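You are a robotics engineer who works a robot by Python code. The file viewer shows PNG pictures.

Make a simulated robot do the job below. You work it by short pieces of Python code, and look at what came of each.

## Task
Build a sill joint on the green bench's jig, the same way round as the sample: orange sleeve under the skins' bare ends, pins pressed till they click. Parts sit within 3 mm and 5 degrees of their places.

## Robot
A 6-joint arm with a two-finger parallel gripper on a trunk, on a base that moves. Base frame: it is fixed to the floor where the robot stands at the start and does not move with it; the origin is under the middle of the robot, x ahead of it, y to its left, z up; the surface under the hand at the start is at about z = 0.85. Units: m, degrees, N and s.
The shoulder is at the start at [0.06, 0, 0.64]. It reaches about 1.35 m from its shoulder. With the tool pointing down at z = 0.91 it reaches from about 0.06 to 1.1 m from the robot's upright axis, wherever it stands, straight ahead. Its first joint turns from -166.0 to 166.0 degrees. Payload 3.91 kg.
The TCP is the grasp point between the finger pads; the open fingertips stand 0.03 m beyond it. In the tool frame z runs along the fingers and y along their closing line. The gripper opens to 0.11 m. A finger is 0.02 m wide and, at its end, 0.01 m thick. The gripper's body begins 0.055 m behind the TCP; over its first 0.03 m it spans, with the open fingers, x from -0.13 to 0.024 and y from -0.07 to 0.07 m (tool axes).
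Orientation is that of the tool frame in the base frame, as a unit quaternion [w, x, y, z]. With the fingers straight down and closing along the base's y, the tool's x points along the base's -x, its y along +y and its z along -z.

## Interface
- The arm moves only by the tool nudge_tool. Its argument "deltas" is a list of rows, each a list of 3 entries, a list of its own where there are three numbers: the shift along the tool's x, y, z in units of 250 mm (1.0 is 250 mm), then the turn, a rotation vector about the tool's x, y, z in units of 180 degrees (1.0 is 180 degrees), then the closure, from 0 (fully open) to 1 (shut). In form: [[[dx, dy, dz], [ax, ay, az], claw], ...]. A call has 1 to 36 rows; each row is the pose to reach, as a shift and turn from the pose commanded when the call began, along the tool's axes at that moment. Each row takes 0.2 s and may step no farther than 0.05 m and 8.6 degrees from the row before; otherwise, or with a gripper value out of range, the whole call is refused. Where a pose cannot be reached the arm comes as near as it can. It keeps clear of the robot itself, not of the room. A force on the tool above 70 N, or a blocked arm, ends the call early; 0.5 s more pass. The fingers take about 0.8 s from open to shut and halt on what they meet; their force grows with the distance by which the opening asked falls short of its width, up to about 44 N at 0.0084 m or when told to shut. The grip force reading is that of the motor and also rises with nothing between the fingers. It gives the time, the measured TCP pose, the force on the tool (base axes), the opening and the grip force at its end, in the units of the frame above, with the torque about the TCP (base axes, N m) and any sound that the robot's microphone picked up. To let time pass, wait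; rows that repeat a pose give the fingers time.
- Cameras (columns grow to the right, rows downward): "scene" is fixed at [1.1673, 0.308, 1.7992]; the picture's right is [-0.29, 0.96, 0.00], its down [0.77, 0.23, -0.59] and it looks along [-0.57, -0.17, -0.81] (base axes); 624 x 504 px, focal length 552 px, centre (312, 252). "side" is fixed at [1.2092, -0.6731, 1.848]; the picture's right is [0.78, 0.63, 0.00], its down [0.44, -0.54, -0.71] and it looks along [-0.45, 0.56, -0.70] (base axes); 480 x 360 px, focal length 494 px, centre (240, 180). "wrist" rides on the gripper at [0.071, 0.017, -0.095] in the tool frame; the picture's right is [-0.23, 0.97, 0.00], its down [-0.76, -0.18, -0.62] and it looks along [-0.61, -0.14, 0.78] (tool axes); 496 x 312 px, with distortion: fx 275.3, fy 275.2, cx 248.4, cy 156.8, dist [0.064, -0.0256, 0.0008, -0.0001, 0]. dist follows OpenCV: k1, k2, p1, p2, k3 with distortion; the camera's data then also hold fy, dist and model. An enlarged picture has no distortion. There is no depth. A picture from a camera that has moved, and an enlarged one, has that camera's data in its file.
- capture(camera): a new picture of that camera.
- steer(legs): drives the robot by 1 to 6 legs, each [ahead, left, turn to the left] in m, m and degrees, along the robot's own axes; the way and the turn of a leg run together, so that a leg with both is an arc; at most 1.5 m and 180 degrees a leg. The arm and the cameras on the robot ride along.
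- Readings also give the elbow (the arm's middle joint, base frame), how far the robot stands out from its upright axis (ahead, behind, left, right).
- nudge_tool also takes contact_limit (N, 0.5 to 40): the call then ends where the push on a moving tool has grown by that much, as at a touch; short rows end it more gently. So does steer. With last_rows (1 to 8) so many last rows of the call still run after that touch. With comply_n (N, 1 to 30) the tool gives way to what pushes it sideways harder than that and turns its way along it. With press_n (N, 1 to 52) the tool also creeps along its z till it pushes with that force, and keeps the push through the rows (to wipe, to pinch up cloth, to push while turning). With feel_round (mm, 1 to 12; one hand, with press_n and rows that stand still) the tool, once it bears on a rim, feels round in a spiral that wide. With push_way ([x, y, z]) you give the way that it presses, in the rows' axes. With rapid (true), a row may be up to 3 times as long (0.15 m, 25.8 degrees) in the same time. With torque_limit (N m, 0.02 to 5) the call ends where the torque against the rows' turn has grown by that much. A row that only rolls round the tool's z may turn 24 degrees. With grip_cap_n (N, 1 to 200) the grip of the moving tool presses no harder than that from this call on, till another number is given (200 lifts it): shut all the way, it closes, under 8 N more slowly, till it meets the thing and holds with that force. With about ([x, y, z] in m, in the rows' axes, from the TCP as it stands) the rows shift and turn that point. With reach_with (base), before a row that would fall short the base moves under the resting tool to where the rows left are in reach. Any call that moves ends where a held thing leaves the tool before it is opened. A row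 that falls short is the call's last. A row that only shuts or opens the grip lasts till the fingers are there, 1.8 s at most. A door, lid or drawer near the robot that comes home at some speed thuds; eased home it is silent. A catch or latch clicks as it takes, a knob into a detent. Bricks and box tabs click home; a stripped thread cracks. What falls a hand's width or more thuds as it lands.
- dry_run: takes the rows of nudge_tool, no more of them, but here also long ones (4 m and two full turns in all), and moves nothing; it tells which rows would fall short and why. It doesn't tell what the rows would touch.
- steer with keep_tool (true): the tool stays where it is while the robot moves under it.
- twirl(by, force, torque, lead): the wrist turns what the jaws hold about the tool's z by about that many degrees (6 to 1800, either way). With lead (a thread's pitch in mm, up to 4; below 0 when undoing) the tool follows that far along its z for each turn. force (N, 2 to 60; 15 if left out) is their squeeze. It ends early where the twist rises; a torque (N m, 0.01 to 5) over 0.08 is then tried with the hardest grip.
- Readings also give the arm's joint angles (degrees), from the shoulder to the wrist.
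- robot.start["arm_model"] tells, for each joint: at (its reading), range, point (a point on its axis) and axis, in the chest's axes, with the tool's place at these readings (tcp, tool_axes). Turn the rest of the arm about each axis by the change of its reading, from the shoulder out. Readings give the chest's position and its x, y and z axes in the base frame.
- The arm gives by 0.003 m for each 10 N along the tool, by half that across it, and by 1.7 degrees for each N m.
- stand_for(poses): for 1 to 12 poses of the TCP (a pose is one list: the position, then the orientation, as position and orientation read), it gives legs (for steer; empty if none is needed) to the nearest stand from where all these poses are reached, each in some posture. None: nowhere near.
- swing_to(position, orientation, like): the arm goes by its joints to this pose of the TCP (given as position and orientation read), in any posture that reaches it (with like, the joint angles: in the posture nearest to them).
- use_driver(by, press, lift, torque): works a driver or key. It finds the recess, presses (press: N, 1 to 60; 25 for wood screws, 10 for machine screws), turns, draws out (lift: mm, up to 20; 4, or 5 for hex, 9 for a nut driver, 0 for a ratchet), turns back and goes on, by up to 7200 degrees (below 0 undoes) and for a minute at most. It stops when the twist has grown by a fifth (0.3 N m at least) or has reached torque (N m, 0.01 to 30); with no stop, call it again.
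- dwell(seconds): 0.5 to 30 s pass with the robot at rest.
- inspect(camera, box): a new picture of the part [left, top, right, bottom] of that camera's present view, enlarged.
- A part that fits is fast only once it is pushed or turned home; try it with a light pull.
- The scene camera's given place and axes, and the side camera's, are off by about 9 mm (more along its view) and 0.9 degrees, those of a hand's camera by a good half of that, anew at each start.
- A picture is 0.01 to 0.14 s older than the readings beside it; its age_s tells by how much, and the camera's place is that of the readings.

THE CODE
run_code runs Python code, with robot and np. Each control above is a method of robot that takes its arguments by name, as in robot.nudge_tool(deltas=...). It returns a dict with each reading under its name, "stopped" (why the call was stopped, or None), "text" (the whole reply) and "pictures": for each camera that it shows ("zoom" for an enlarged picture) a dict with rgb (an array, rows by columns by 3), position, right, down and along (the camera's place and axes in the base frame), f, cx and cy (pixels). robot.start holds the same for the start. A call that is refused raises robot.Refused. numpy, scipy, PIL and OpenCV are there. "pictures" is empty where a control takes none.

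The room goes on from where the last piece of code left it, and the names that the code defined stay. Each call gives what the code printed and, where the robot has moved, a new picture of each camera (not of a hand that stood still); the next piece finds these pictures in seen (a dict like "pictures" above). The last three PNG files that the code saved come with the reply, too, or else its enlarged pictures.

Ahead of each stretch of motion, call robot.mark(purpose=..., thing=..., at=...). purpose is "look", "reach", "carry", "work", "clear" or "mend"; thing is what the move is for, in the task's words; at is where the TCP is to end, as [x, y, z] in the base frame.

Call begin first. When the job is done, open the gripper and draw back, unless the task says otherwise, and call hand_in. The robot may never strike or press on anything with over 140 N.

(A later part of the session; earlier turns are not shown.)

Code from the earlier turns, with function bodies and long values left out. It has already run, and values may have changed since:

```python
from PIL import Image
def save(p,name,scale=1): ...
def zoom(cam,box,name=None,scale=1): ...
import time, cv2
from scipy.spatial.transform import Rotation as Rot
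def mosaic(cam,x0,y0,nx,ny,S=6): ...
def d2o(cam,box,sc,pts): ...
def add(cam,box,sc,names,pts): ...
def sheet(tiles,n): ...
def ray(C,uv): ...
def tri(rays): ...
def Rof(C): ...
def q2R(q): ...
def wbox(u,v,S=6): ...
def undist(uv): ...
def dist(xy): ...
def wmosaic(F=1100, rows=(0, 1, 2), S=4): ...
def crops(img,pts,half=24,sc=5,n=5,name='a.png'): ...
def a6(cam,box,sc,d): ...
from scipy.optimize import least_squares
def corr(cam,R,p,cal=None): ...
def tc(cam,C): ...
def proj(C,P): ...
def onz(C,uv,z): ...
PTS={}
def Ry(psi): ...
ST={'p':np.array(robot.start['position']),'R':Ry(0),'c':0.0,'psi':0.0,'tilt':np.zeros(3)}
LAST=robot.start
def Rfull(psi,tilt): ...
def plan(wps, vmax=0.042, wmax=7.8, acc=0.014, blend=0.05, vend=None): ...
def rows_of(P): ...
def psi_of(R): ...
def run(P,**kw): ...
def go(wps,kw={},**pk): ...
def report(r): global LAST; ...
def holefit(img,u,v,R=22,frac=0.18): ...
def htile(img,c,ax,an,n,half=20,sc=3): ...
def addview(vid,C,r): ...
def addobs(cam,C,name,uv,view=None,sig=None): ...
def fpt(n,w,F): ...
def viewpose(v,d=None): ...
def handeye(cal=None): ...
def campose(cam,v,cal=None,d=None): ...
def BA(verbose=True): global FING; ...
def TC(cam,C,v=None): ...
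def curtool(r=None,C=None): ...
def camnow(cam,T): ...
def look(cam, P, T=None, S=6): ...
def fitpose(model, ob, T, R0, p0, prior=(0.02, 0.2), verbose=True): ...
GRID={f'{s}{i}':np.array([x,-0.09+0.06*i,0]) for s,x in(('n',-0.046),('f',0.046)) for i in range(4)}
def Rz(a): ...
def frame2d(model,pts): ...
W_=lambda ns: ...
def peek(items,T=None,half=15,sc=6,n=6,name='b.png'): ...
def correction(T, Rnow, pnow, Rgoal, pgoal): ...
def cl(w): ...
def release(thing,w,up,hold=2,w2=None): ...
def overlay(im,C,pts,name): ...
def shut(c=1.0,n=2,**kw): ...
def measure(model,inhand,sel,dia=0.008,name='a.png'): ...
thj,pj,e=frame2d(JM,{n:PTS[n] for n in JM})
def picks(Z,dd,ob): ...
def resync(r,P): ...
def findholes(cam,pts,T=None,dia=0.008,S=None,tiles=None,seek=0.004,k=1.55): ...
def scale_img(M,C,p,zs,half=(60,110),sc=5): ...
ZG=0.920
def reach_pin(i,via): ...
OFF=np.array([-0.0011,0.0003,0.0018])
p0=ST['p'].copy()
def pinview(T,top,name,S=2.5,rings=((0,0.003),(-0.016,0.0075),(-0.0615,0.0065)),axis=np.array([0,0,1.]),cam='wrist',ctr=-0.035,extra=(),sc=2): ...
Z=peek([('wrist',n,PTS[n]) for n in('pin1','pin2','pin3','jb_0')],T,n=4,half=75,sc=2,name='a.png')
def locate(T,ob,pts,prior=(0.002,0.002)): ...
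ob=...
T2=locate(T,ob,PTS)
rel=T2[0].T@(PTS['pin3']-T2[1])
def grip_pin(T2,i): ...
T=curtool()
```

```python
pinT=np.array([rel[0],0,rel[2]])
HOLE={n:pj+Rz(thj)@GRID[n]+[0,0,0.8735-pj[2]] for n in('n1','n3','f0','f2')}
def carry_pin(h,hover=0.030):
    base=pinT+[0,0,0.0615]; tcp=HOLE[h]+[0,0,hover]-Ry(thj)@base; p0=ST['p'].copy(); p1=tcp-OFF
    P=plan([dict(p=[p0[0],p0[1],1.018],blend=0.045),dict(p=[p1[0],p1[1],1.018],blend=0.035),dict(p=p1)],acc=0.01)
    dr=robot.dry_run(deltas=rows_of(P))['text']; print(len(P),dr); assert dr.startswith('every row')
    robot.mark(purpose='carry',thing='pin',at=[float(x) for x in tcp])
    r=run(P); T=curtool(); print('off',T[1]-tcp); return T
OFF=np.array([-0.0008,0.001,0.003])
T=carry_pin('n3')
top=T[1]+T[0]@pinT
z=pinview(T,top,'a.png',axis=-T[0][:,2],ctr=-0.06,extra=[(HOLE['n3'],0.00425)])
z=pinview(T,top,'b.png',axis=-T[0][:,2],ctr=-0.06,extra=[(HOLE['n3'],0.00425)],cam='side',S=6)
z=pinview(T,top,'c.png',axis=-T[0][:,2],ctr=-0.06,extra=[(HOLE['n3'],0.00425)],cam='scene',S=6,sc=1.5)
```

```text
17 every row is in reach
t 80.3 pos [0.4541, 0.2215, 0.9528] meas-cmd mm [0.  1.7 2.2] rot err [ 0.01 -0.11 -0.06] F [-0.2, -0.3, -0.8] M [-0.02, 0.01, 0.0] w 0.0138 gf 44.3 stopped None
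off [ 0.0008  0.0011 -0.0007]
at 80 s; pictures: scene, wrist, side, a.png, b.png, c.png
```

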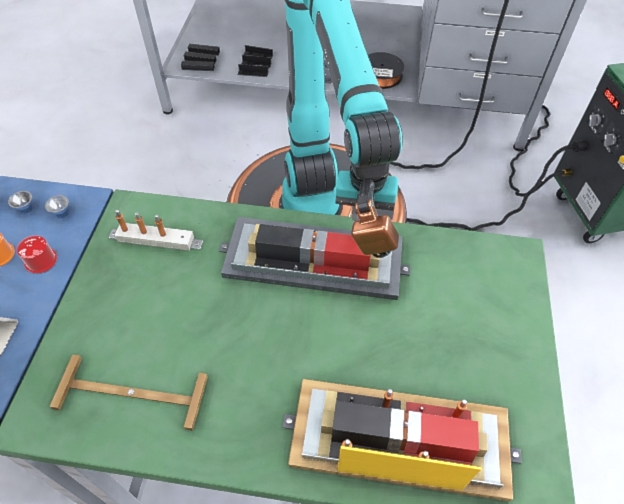

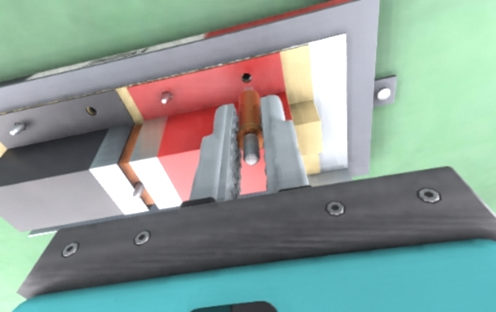

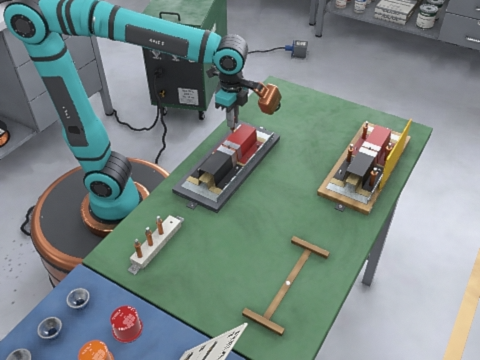

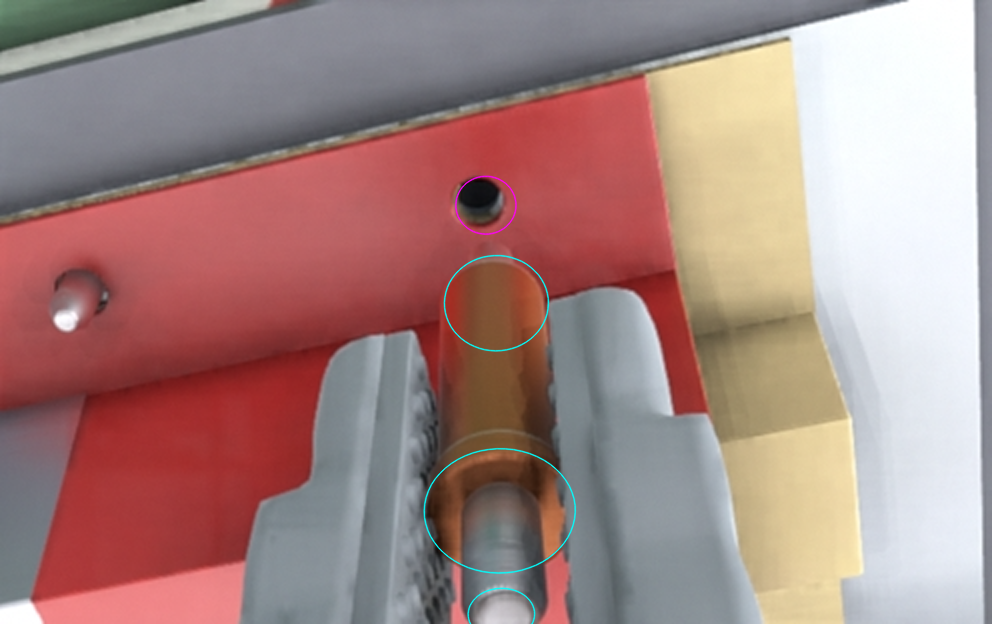

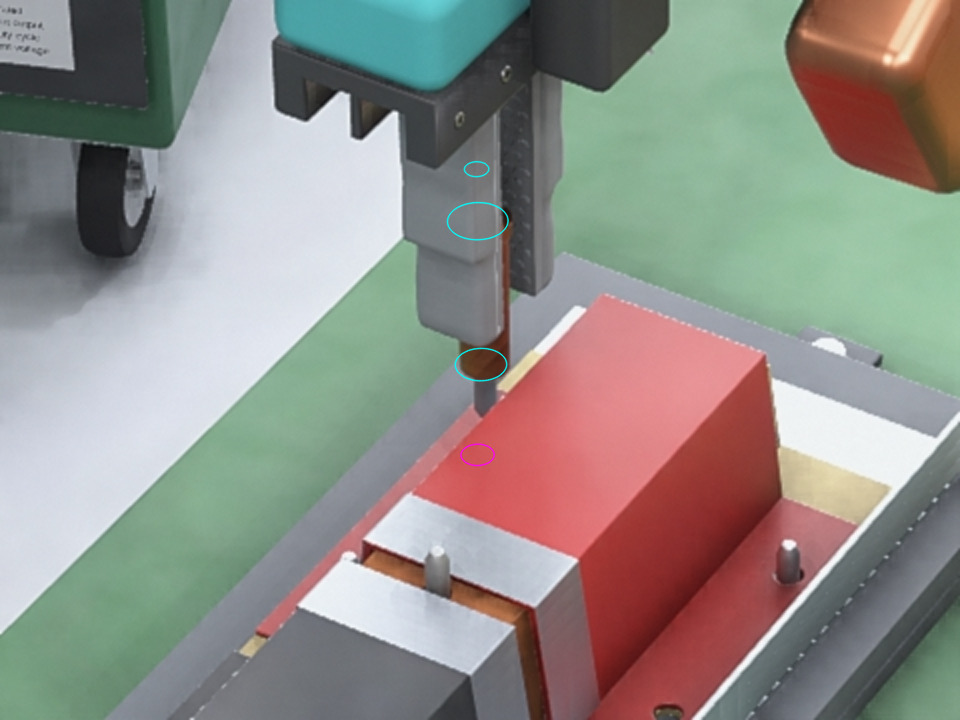

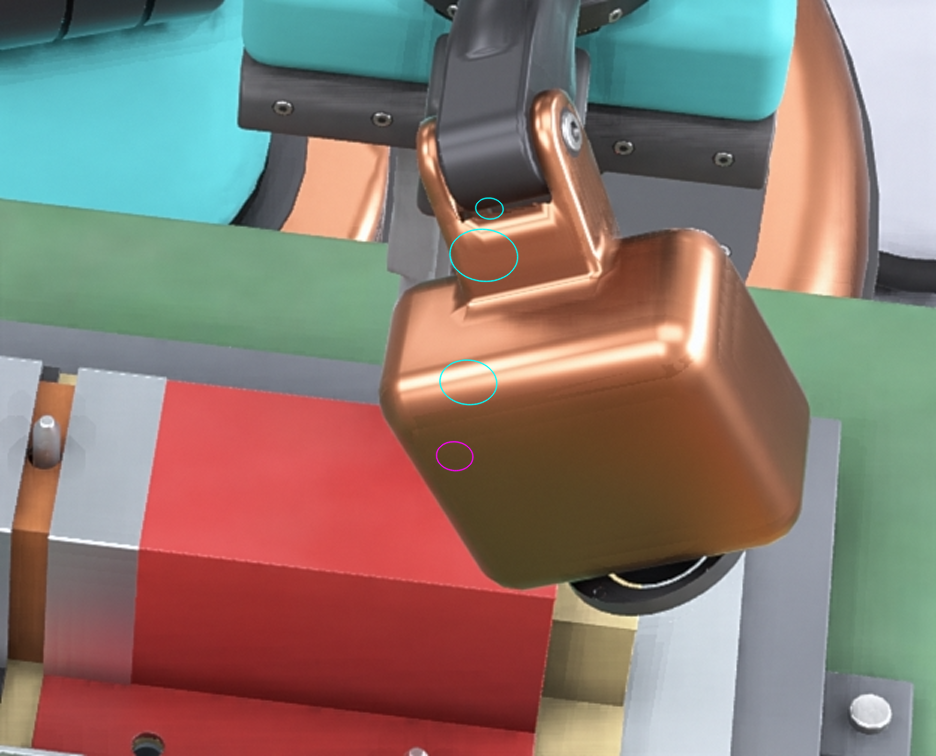

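```python
PTS['jb_1']=pj+Rz(thj)@(-(Rz(thj).T@(PTS['jb_0']-pj))*[1,1,-1])
Z=peek([('wrist',n,PTS[n]) for n in('pg_n0','pg_n2','pg_c','jb_1')]+[('wrist','hole',HOLE['n3']),('wrist','nose',top+T[0][:,2]*0.075)],T,n=3,half=50,sc=4,name='a.png')
z=zoom('wrist',[0,0,380,130],'b.png',2.5)
```

```text
at 80 s; pictures: t1.png, a.png, b.png
```

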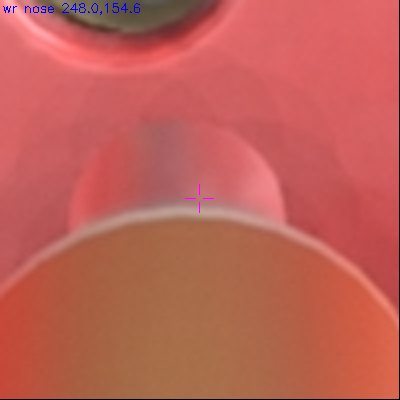

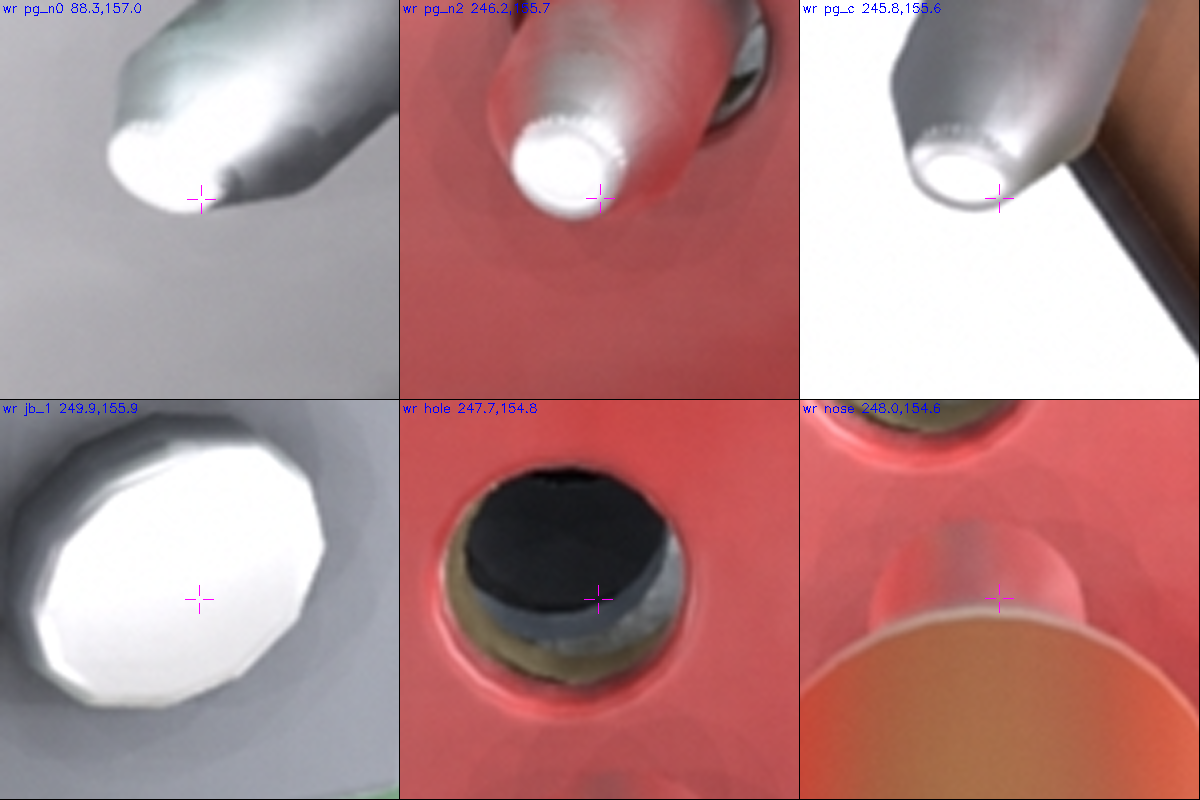

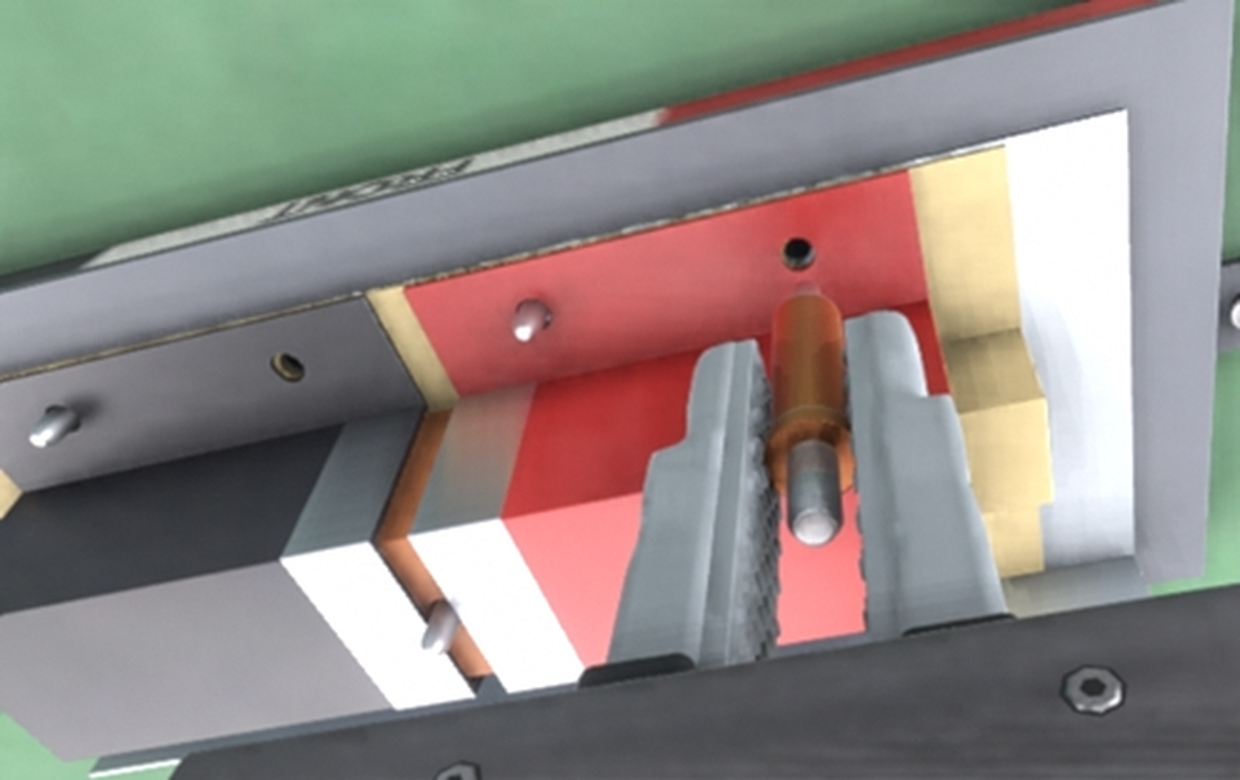

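```python
ob=picks(Z,{('wrist','pg_n0'):(-9,-6.8),('wrist','pg_n2'):(-8.5,-7),('wrist','pg_c'):(-9,-6),('wrist','jb_1'):(-4.8,-5.8)},{})['wrist']
T2=locate(T,ob,PTS)
noseT=pinT+[-0.0002,-0.0006,0.0615+0.014]
def insert_pin(T2,h,lim=10,over=0.001):
    nose=T2[1]+T2[0]@noseT; d=HOLE[h]-nose; basez=nose[2]+0.014; print('nose',nose,'to go',d,'base above flange',basez-HOLE[h][2])
    p0=ST['p'].copy(); dxy=np.array([d[0],d[1],0])
    P=plan([dict(p=p0+dxy+[0,0,-0.004],blend=0.001),dict(p=p0+dxy+[0,0,HOLE[h][2]-basez-over])],vmax=0.004,acc=0.0025)
    r=run(P,contact_limit=lim)
    if r['stopped']: resync(r,P)
    T=curtool(); print('base above flange (mm)',((T[1]+T[0]@(pinT+[0,0,0.0615]))[2]-HOLE[h][2])*1000); return r,T
robot.mark(purpose='work',thing='pin',at=[float(HOLE['n3'][0]),float(HOLE['n3'][1]),0.9236])
r,T=insert_pin(T2,'n3')
print(r['text'])
top=T[1]+T[0]@pinT
z=pinview(T,top,'a.png',axis=-T[0][:,2],ctr=-0.05,extra=[(HOLE['n3'],0.00425)])
```

```text
locate [0.9 0.8 0.2] [-0.02 -0.    0.01] [-0.1  0.1  0.1 -0.   0.1 -0.  -0.1 -0. ]
nose [0.4544 0.2221 0.8889] to go [-0.002  -0.0014 -0.0154] base above flange 0.02944476952405406
t 82.8 pos [0.4506, 0.2207, 0.9276] meas-cmd mm [-1.5  2.3  7.4] rot err [-0.11 -0.12  0.05] F [0.8, -1.4, -0.3] M [-0.08, 0.02, -0.02] w 0.0138 gf 44.1 stopped stopped in row 10: the force on the tool changed by as much as was asked; the commanded pose now lies on the row's line, as far along as the tool got
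{'stopped in row 10': "the force on the tool changed by as much as was asked; the commanded pose now lies on the row's line, as far along as the tool got"}
t: 82.8

base above flange (mm) 5.027175851912702
t: 82.8
position: [0.4506, 0.2207, 0.9276]
orientation: [0.001, -0.068, 0.998, -0.001]
wrist_force: [0.8, -1.4, -0.3]
moment: [-0.08, 0.02, -0.02]
grip_width: 0.0138
gripper_force: 44.1
joint angles: [-29.5, -13.6, 0.0, 118.1, -0.2, 75.4, 21.9]
elbow: [-0.0236, -0.0501, 1.2256]
joints allow a turn about the tool's z of: [150.0, -190.0]
robot x, y, heading: [-0.0042, 0.0015, 0.1]
stands out: [0.58, 0.305, 0.306, 0.305]
chest position: [0.0612, 0.0003, 0.6397]
chest axes: [[1.0, -0.0001, -0.0018], [0.0001, 1.0, -0.0003], [0.0018, 0.0003, 1.0]]
stopped in row 10: the force on the tool changed by as much as was asked; the commanded pose now lies on the row's line, as far along as the tool got
at 83 s; pictures: scene, wrist, side, a.png
```

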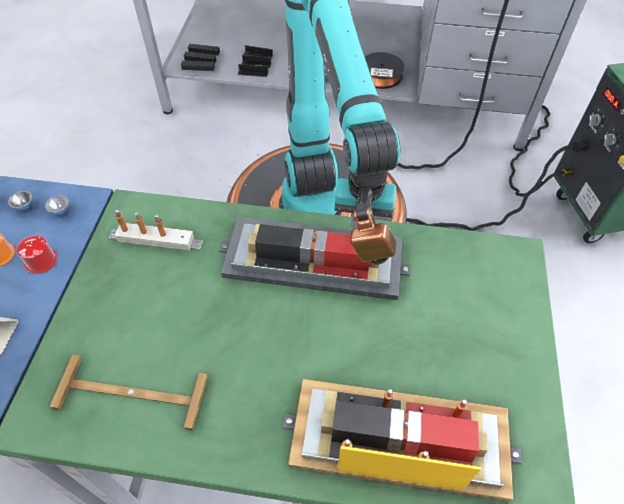

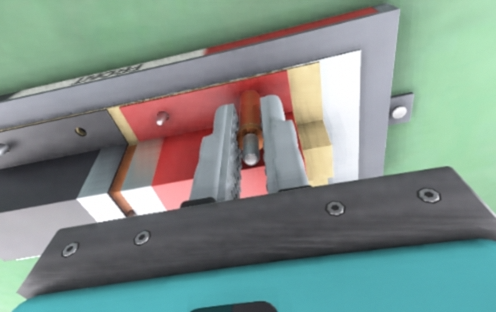

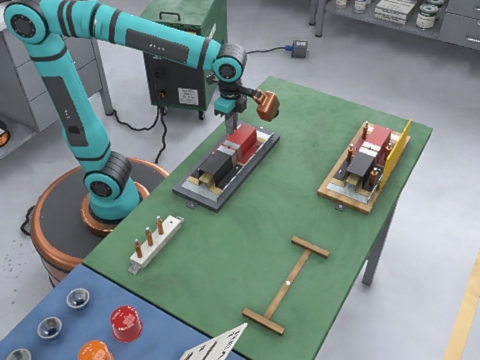

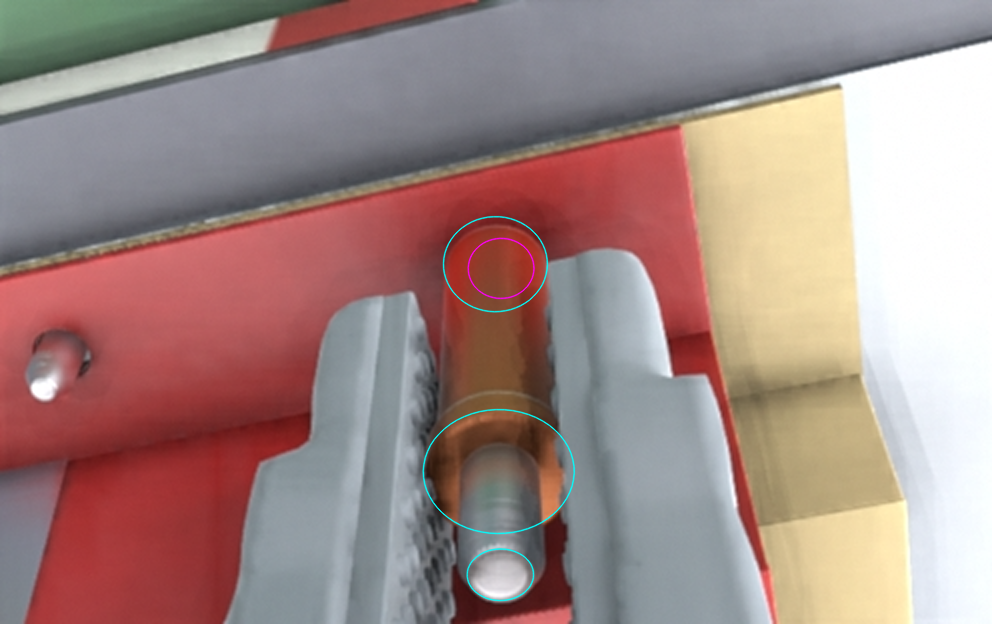

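```python
def press(n=30,rows=5):
    k=np.r_[ST['p'],ST['psi'],1.0,ST['tilt']]
    r=run(np.array([k]*rows),press_n=n); print([l for l in r['text'].split('\n') if not l.startswith(('t:','position','orientation','wrist_force','moment','grip','joint','elbow','robot x','stands','chest'))])
    T=curtool(); print('base above flange (mm)',((T[1]+T[0]@(pinT+[0,0,0.0615]))[2]-0.8735)*1000); return r,T
r,T=press(30)
top=T[1]+T[0]@pinT
z=pinview(T,top,'a.png',axis=-T[0][:,2],ctr=-0.05,extra=[(HOLE['n3'],0.00425)])
```

```text
t 84.2 pos [0.4529, 0.2208, 0.921] meas-cmd mm [ 0.8  2.4 -4.4] rot err [ 0.13 -0.22  0.05] F [1.2, 0.8, 20.5] M [0.07, 0.01, 0.02] w 0.0131 gf 44.1 stopped None
{'mean force': [0.69, -0.56, 14.5], 'heard': 'snap'}
['mean force: [0.69, -0.56, 14.5]', 'heard: snap']
base above flange (mm) -2.7196004031081467
at 84 s; pictures: scene, wrist, side, a.png
```

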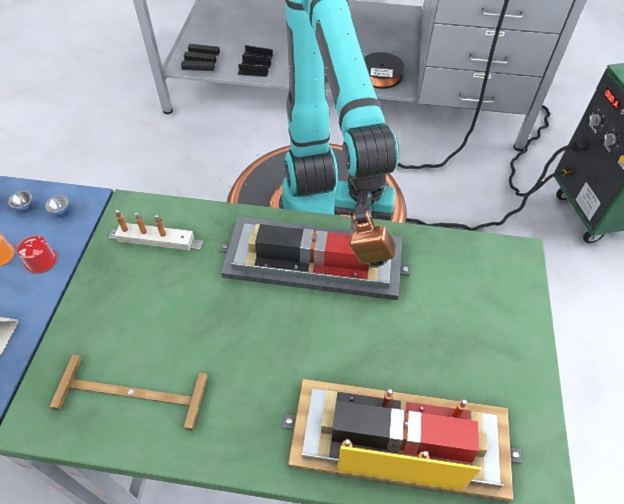

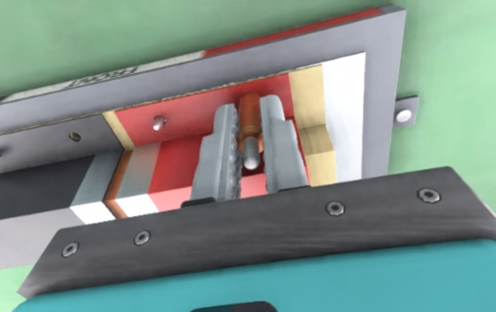

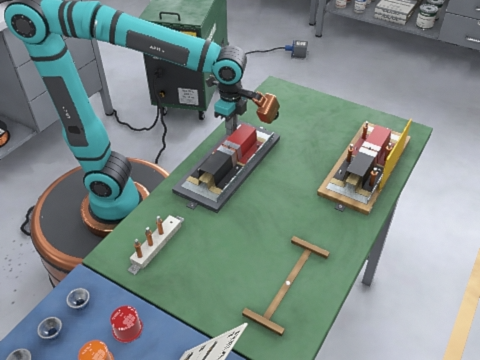

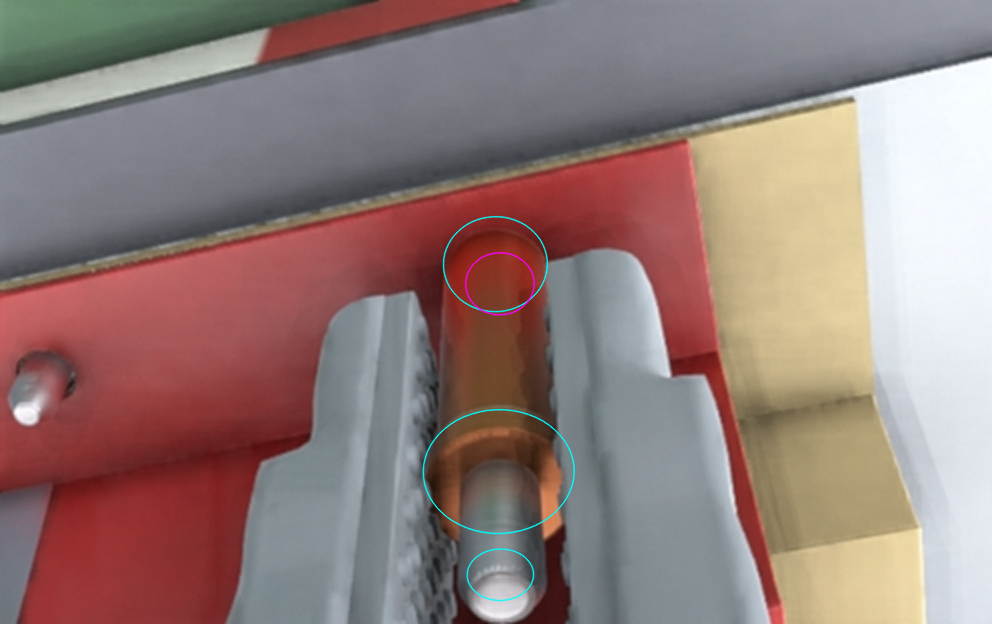

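```python
def pull(r,f=6):
    Fz=r['wrist_force'][2]; ST['p'][2]=r['position'][2]-OFF[2]-Fz*0.0003
    up=(Fz+f)*0.0003; z0=r['position'][2]
    P=plan([dict(p=ST['p']+[0,0,up])],vmax=0.004,acc=0.003); P=np.vstack([P,P[-1],P[-1]])
    r=run(P); print('rise mm',(r['position'][2]-z0)*1000); return r
r=pull(r)
T=curtool(); z=pinview(T,HOLE['n3']+[0,0,0.0615],'a.png',ctr=-0.04)
```

```text
t 85.4 pos [0.4529, 0.2211, 0.9208] meas-cmd mm [0.8 2.7 1. ] rot err [-0.34 -0.14 -0.06] F [2.0, -3.3, 4.6] M [-0.11, -0.04, 0.0] w 0.0132 gf 44.1 stopped None
{'mean force': [1.91, -2.03, 4.84]}
rise mm -0.200000000000089
at 85 s; pictures: scene, wrist, side, a.png
```

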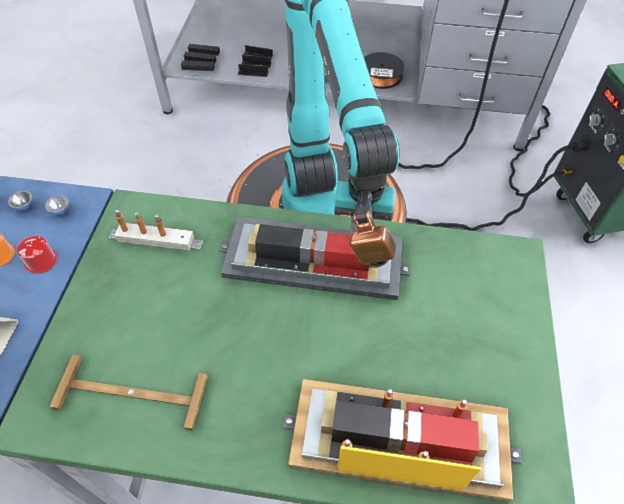

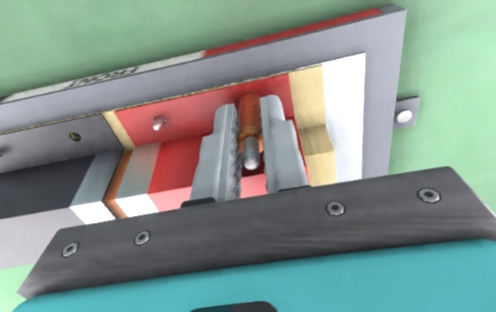

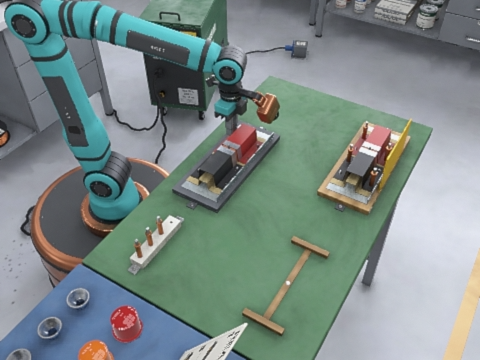

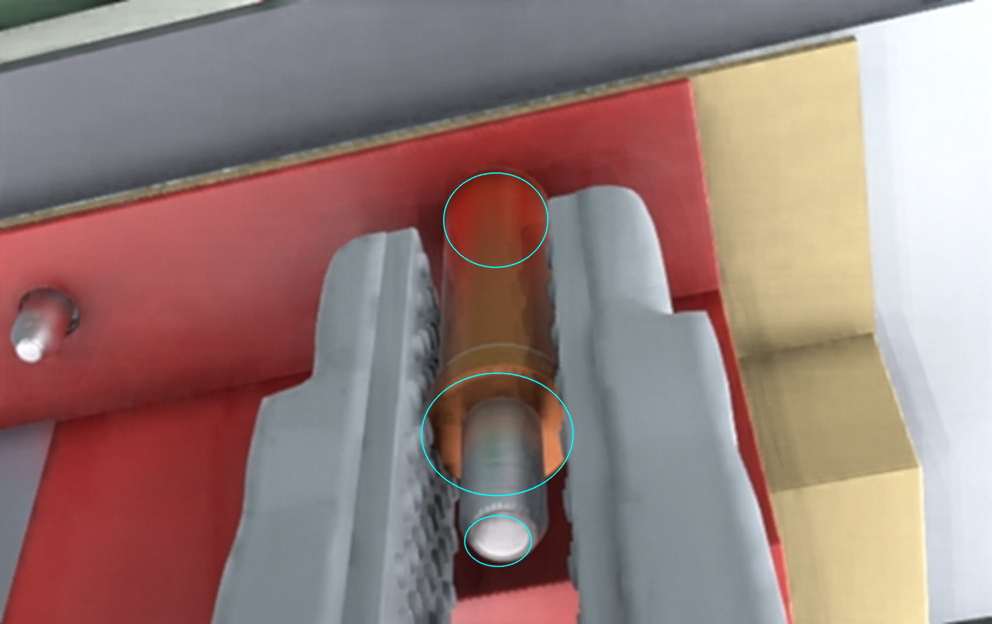

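```python
z0=LAST['position'][2]
P=plan([dict(p=ST['p']+[0,0,0.005])],vmax=0.004,acc=0.003); P=np.vstack([P,P[-1],P[-1]])
r=run(P); print('rise mm',(r['position'][2]-z0)*1000)
T=curtool(); z=pinview(T,HOLE['n3']+[0,0,0.0615],'a.png',ctr=-0.04)
```

```text
t 86.5 pos [0.4517, 0.2198, 0.9224] meas-cmd mm [-0.4  1.4 -2.4] rot err [-0.34 -0.14 -0.06] F [1.7, -3.0, -9.5] M [-0.17, -0.09, 0.0] w 0.0132 gf 44.0 stopped None
{'mean force': [1.78, -2.56, -9.19]}
rise mm 1.6000000000000458
at 87 s; pictures: scene, wrist, side, a.png
```

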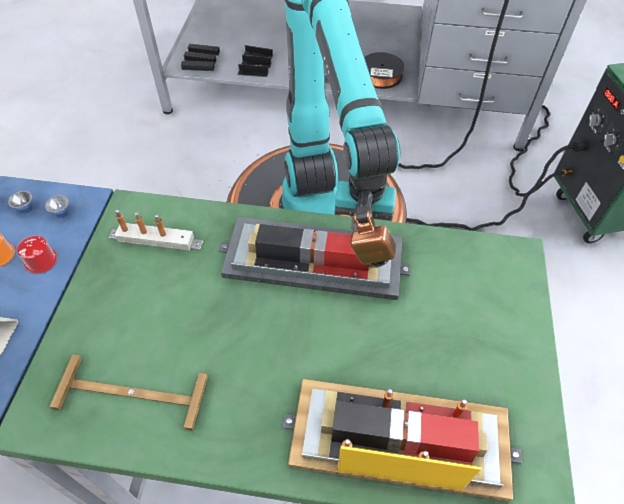

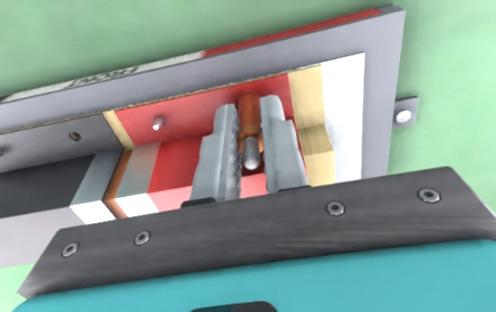

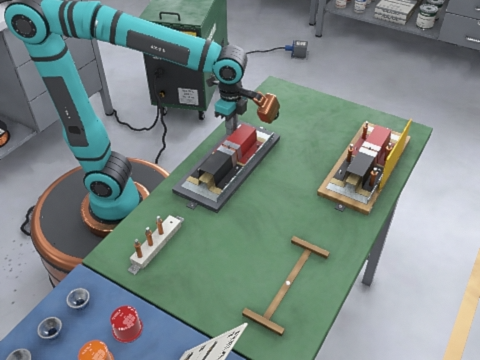

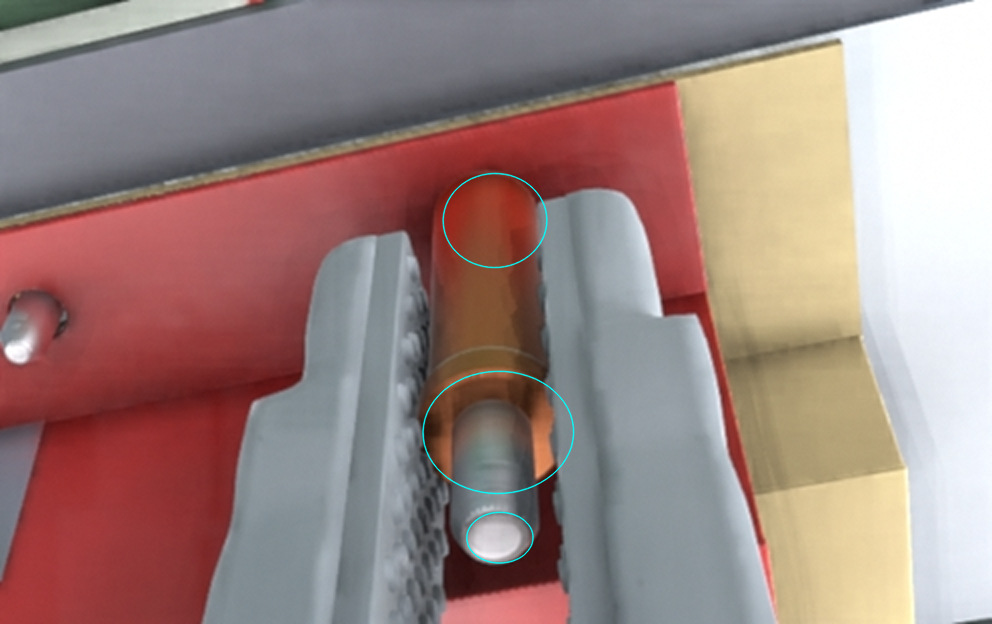

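```python
def leave_pin():
    r=release('pin',0.028,0.058)
    ST['p'][2]=r['position'][2]-OFF[2]; return r
r=leave_pin()
OFF=np.array([-0.0006,0.0012,0.003]); p0=ST['p'].copy()
T=reach_pin(2,[dict(p=p0+[0.006,-0.03,0.012],blend=0.02)])
Z=peek([('wrist',n,PTS[n]) for n in('pin0','pin1','pin2','jb_0')],T,n=4,half=75,sc=2,name='a.png')
z=zoom('scene',[300,200,404,284],'b.png',1.5)
```

```text
t 88.9 pos [0.4516, 0.2187, 0.9855] meas-cmd mm [-0.5  0.3  2.7] rot err [0.   0.   0.05] F [-0.1, 1.1, 0.4] M [-0.02, 0.01, -0.03] w 0.0285 gf 0.0 stopped None
16 every row is in reach
t 92.6 pos [0.5542, -0.1828, 0.9186] meas-cmd mm [0.1 1.5 1.6] rot err [0.   0.   0.05] F [0.3, 0.5, 0.1] M [0.01, -0.01, 0.03] w 0.0285 gf 0.1 stopped None
off [ 0.0008  0.0003 -0.0014] 7.669292392616354
at 93 s; pictures: scene, wrist, side, t1.png, a.png, b.png
```

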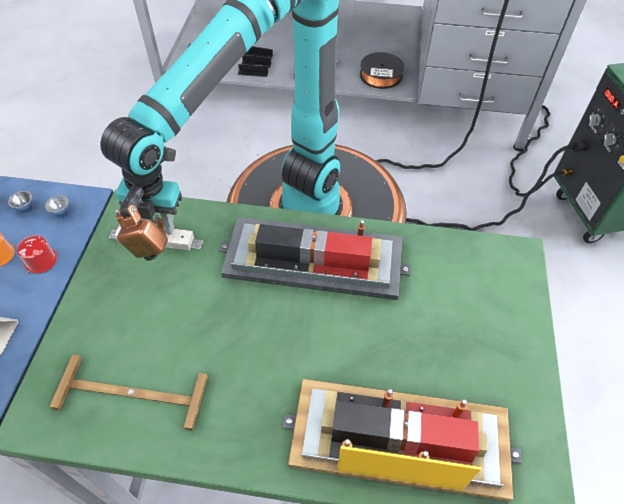

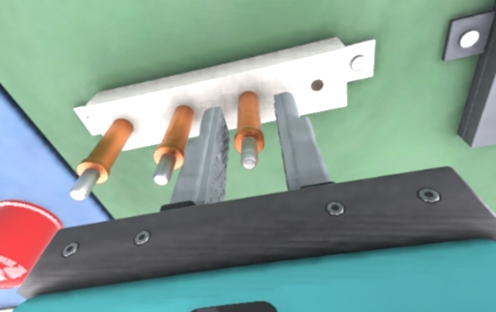

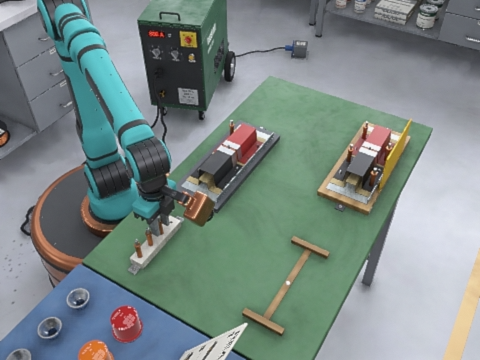

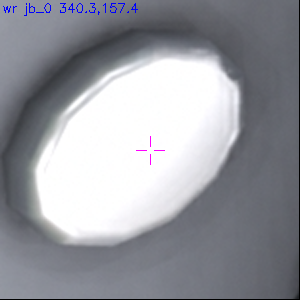

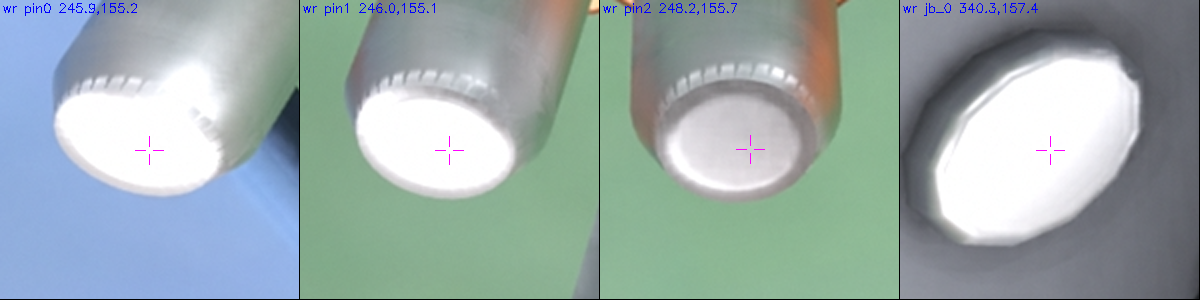

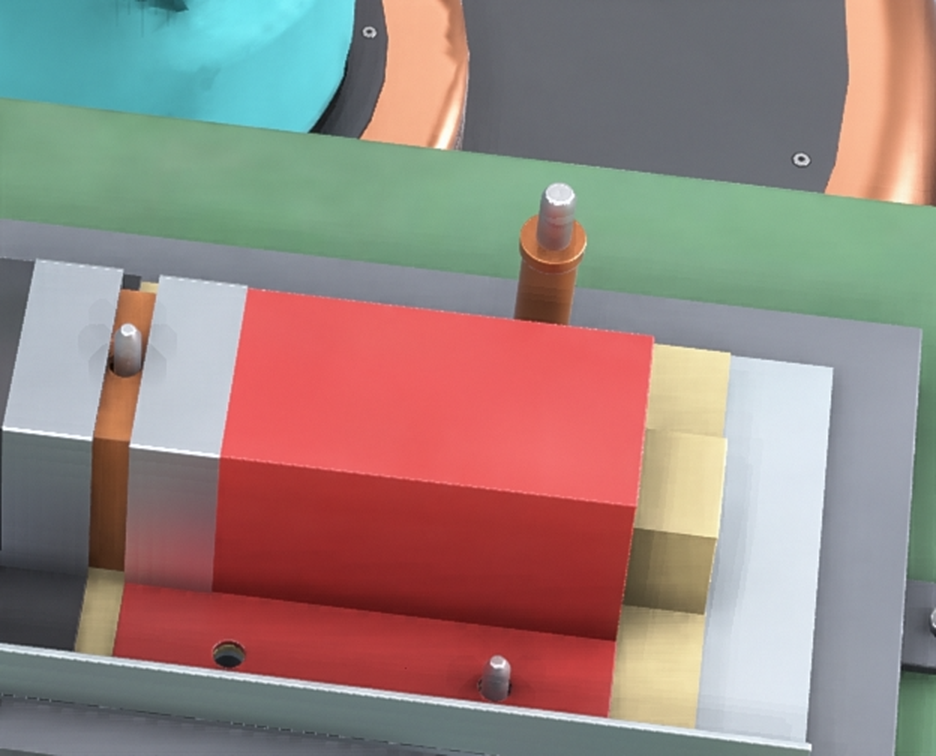

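```python
Zs=peek([(c,'n3',HOLE['n3']+[0,0,0.062]) for c in('scene','side')],T,n=2,half=20,sc=5,name='c.png')
ob=picks(Z,{('wrist','pin0'):(-5.5,-3),('wrist','pin1'):(-6.5,-2),('wrist','pin2'):(-7.5,-1.5),('wrist','jb_0'):(-6,0)},{})['wrist']
T2=locate(T,ob,PTS); rel=T2[0].T@(PTS['pin2']-T2[1]); print(rel)
r=grip_pin(T2,2); pinT=np.array([rel[0],0,rel[2]])
assert 0.012<r['grip_width']<0.016
OFF=np.array([-0.0003,0.0018,0.002])
T=carry_pin('f2')
top=T[1]+T[0]@pinT
z=pinview(T,top,'b.png',axis=-T[0][:,2],ctr=-0.06,extra=[(HOLE['f2'],0.00425)],cam='side',S=6)
PTS['pn3']=HOLE['n3']+[0,0,0.062]
Z=peek([('wrist',n,PTS[n]) for n in('pg_f1','pg_f3','pg_c','jb_1')]+[('wrist','hole',HOLE['f2']),('wrist','nose',top+T[0][:,2]*0.075)],T,n=3,half=50,sc=4,name='a.png')
Image.open('c.png').save('c.png')
```

```text
locate [0.  0.5 0.2] [-0.03 -0.01  0.02] [-0.   0.3  0.  -0.1  0.  -0.2 -0.  -0. ]
[ 0.001  -0.0007 -0.0148]
t 93.7 pos [0.5547, -0.1843, 0.9187] meas-cmd mm [0.5 0.7 1.7] rot err [0.11 0.01 0.05] F [0.2, 0.7, 0.1] M [0.01, 0.01, -0.01] w 0.0135 gf 43.9 stopped None
{'mean force': [0.09, -0.37, 0.14]}
16 every row is in reach
t 97.5 pos [0.554, 0.175, 0.9497] meas-cmd mm [1.  3.1 1.5] rot err [-0.01  0.11  0.05] F [0.1, 0.6, -0.6] M [-0.03, -0.02, 0.01] w 0.0135 gf 43.8 stopped None
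off [ 0.0008  0.0017 -0.    ]
at 97 s; pictures: scene, wrist, side, t1.png, a.png, c.png
```

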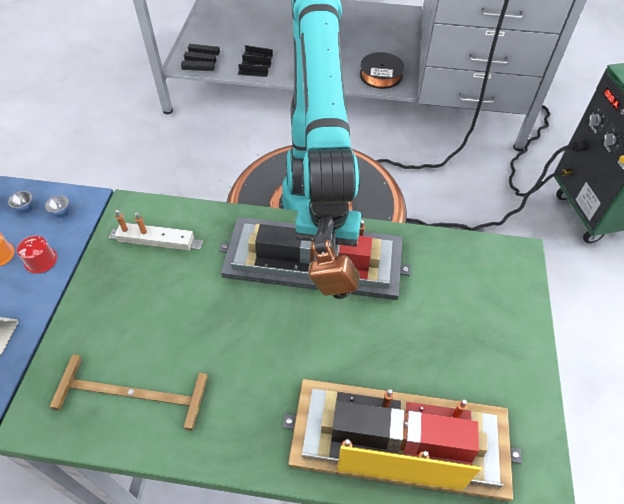

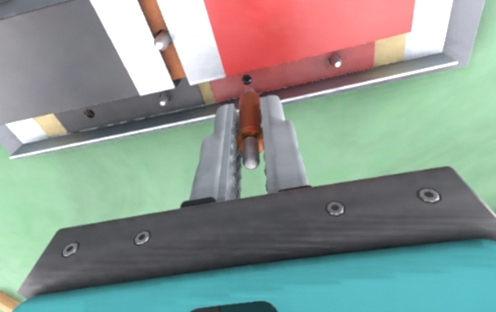

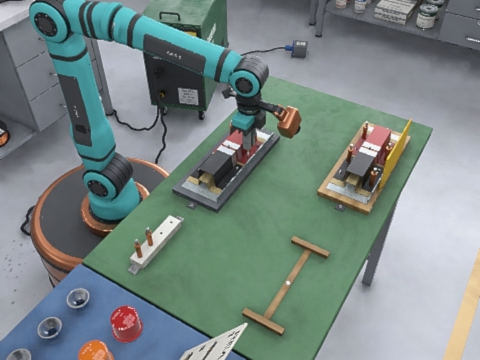

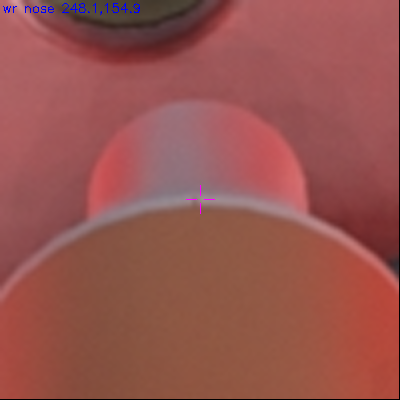

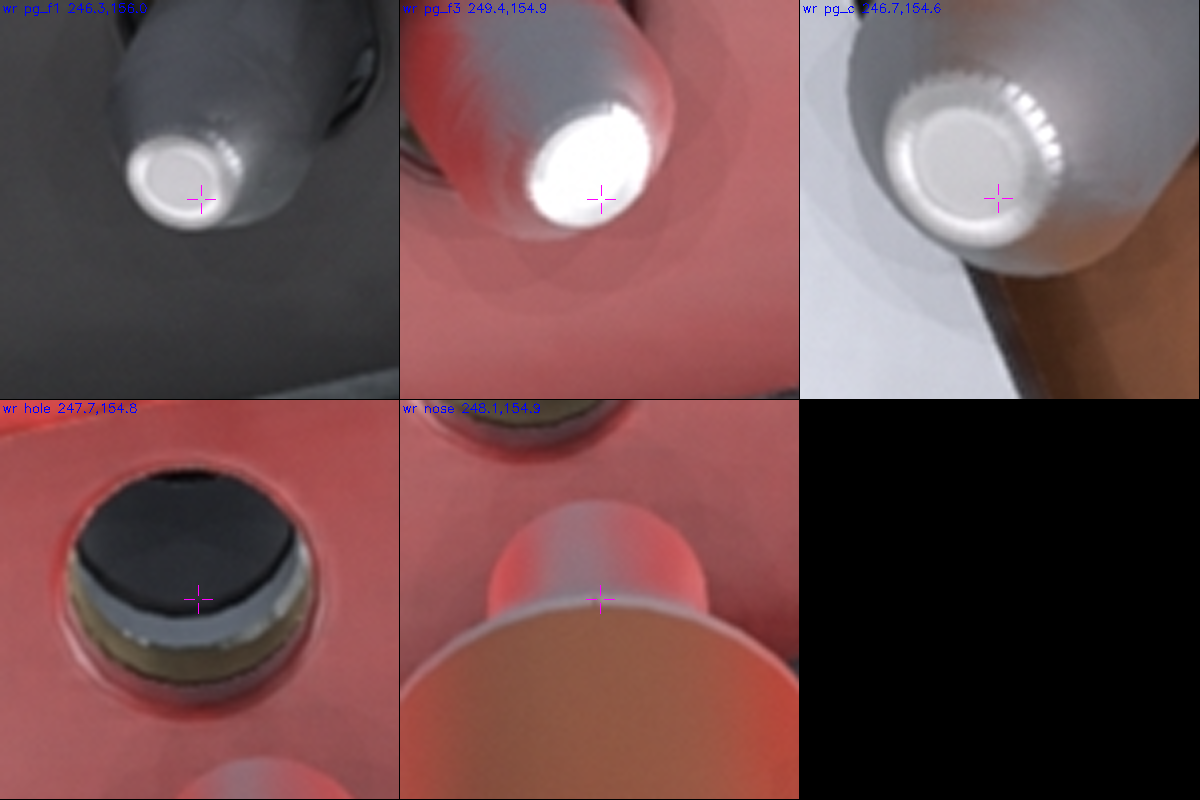

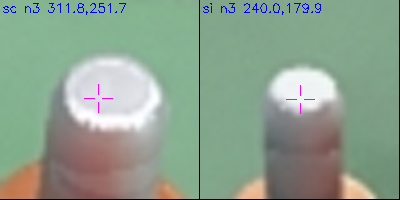

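```python
ob=picks(Z,{('wrist','pg_f1'):(-5.8,-4.8),('wrist','pg_f3'):(-2.8,-6.8),('wrist','pg_c'):(-8,-8.2)},{})['wrist']
T2=locate(T,ob,PTS)
noseT=pinT+[0.0002,-0.0001,0.0615+0.014]
robot.mark(purpose='work',thing='pin',at=[float(HOLE['f2'][0]),float(HOLE['f2'][1]),0.920])
def seat(h):
    r,T=insert_pin(T2,h,over=0.0)
    b=((T[1]+T[0]@(pinT+[0,0,0.0615]))[2]-0.8735)
    if b<0.007:
        r,T=press(30)
    else: print('NOT IN')
    z=pinview(T,HOLE[h]+[0,0,0.0615],'a.png',ctr=-0.04); return r,T
r,T=seat('f2')
```

```text
locate [ 0.7  0.4 -0.1] [ 0.02 -0.02 -0.02] [ 0.3  0.  -0.1  0.3 -0.1 -0.2]
nose [0.5529 0.1757 0.8894] to go [-0.0012 -0.0021 -0.0159] base above flange 0.029886188907796707
t 100.0 pos [0.5526, 0.1726, 0.9241] meas-cmd mm [0.7 2.8 5.8] rot err [-0.01  0.11  0.05] F [0.8, 0.7, 0.1] M [0.03, -0.01, -0.01] w 0.0135 gf 44.2 stopped stopped in row 9: the force on the tool changed by as much as was asked; the commanded pose now lies on the row's line, as far along as the tool got
{'stopped in row 9': "the force on the tool changed by as much as was asked; the commanded pose now lies on the row's line, as far along as the tool got"}
t: 100.0

base above flange (mm) 4.514774429225876
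t 101.3 pos [0.5508, 0.1729, 0.9179] meas-cmd mm [-1.1  3.1 -4.7] rot err [ 0.02 -0.23 -0.06] F [1.2, 1.6, 22.3] M [0.03, 0.06, 0.01] w 0.0135 gf 43.8 stopped None
{'mean force': [-0.07, 1.8, 16.18], 'heard': 'snap'}
['mean force: [-0.07, 1.8, 16.18]', 'heard: snap']
base above flange (mm) -2.0114750433477546
at 101 s; pictures: scene, wrist, side, a.png
```

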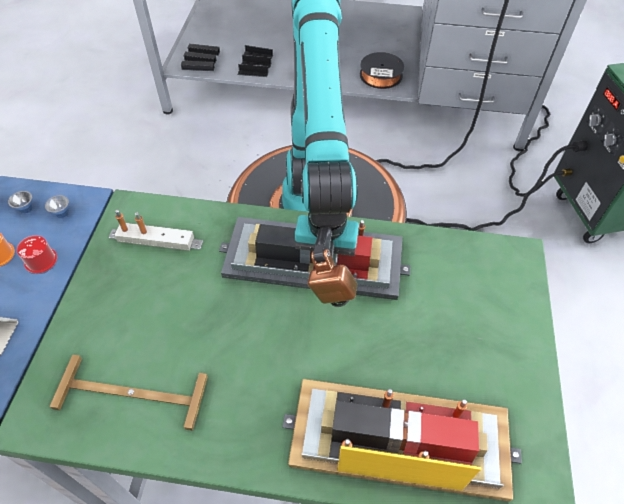

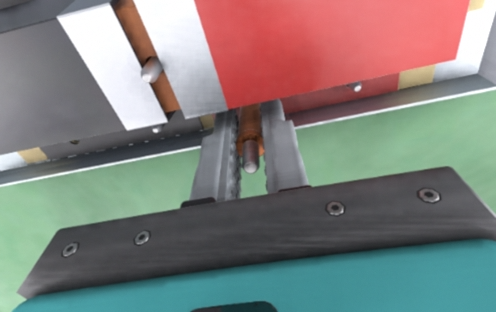

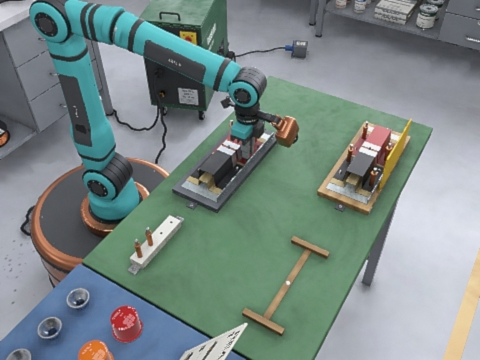

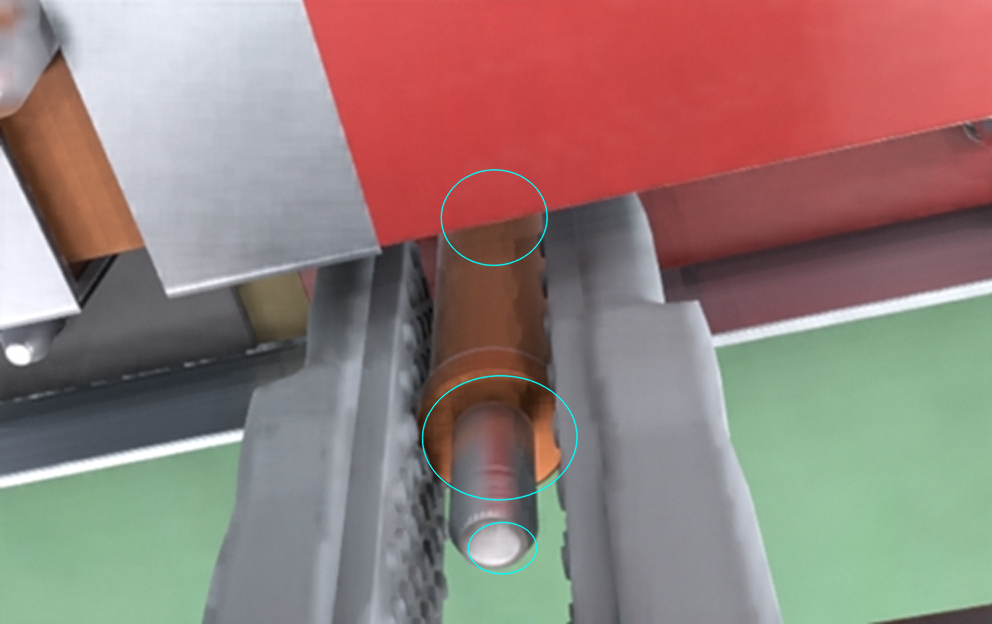

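```python
def pull(r,f=6):
    Fz=r['wrist_force'][2]; up=(Fz+f)/2800+0.0023; z0=r['position'][2]
    ST['p'][2]=z0-OFF[2]-Fz/2800-0.0023
    P=plan([dict(p=ST['p']+[0,0,up])],vmax=0.006,acc=0.004); P=np.vstack([P,P[-1]])
    r=run(P); rise=r['position'][2]-z0; print('rise mm',rise*1000); return r,(rise<0.003 and r['wrist_force'][2]<-3)
r,ok=pull(r)
if ok:
    r=leave_pin()
    OFF=np.array([0.0002,0.0016,0.002]); p0=ST['p'].copy()
    T=reach_pin(1,[dict(p=p0+[0.002,-0.03,0.012],blend=0.02)])
    Z=peek([('wrist',n,PTS[n]) for n in('pin0','pin1')]+[(c,'f2',HOLE['f2']+[0,0,0.062]) for c in('scene','side')],T,n=4,half=75,sc=2,name='a.png')
```

```text
t 102.4 pos [0.5512, 0.1729, 0.918] meas-cmd mm [-0.7  3.1 -0. ] rot err [ 0.11  0.12 -0.06] F [-0.2, 2.5, -5.5] M [0.11, 0.04, 0.0] w 0.0135 gf 44.2 stopped None
rise mm 0.09999999999998899
t 104.8 pos [0.55, 0.1717, 0.9811] meas-cmd mm [-1.9  1.9  5.1] rot err [ 0.11  0.12 -0.06] F [-0.9, 0.5, 0.5] M [0.0, -0.02, -0.01] w 0.0281 gf 0.0 stopped None
15 every row is in reach
t 108.4 pos [0.5593, -0.2275, 0.9167] meas-cmd mm [ 0.2 -1.1 -1.3] rot err [ 0.1   0.24 -0.06] F [-0.2, 0.9, 0.1] M [0.01, 0.02, 0.02] w 0.0281 gf 0.2 stopped None
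off [-0.0008 -0.0026 -0.0036] 7.75383421179536
at 108 s; pictures: scene, wrist, side, t1.png, a.png
```

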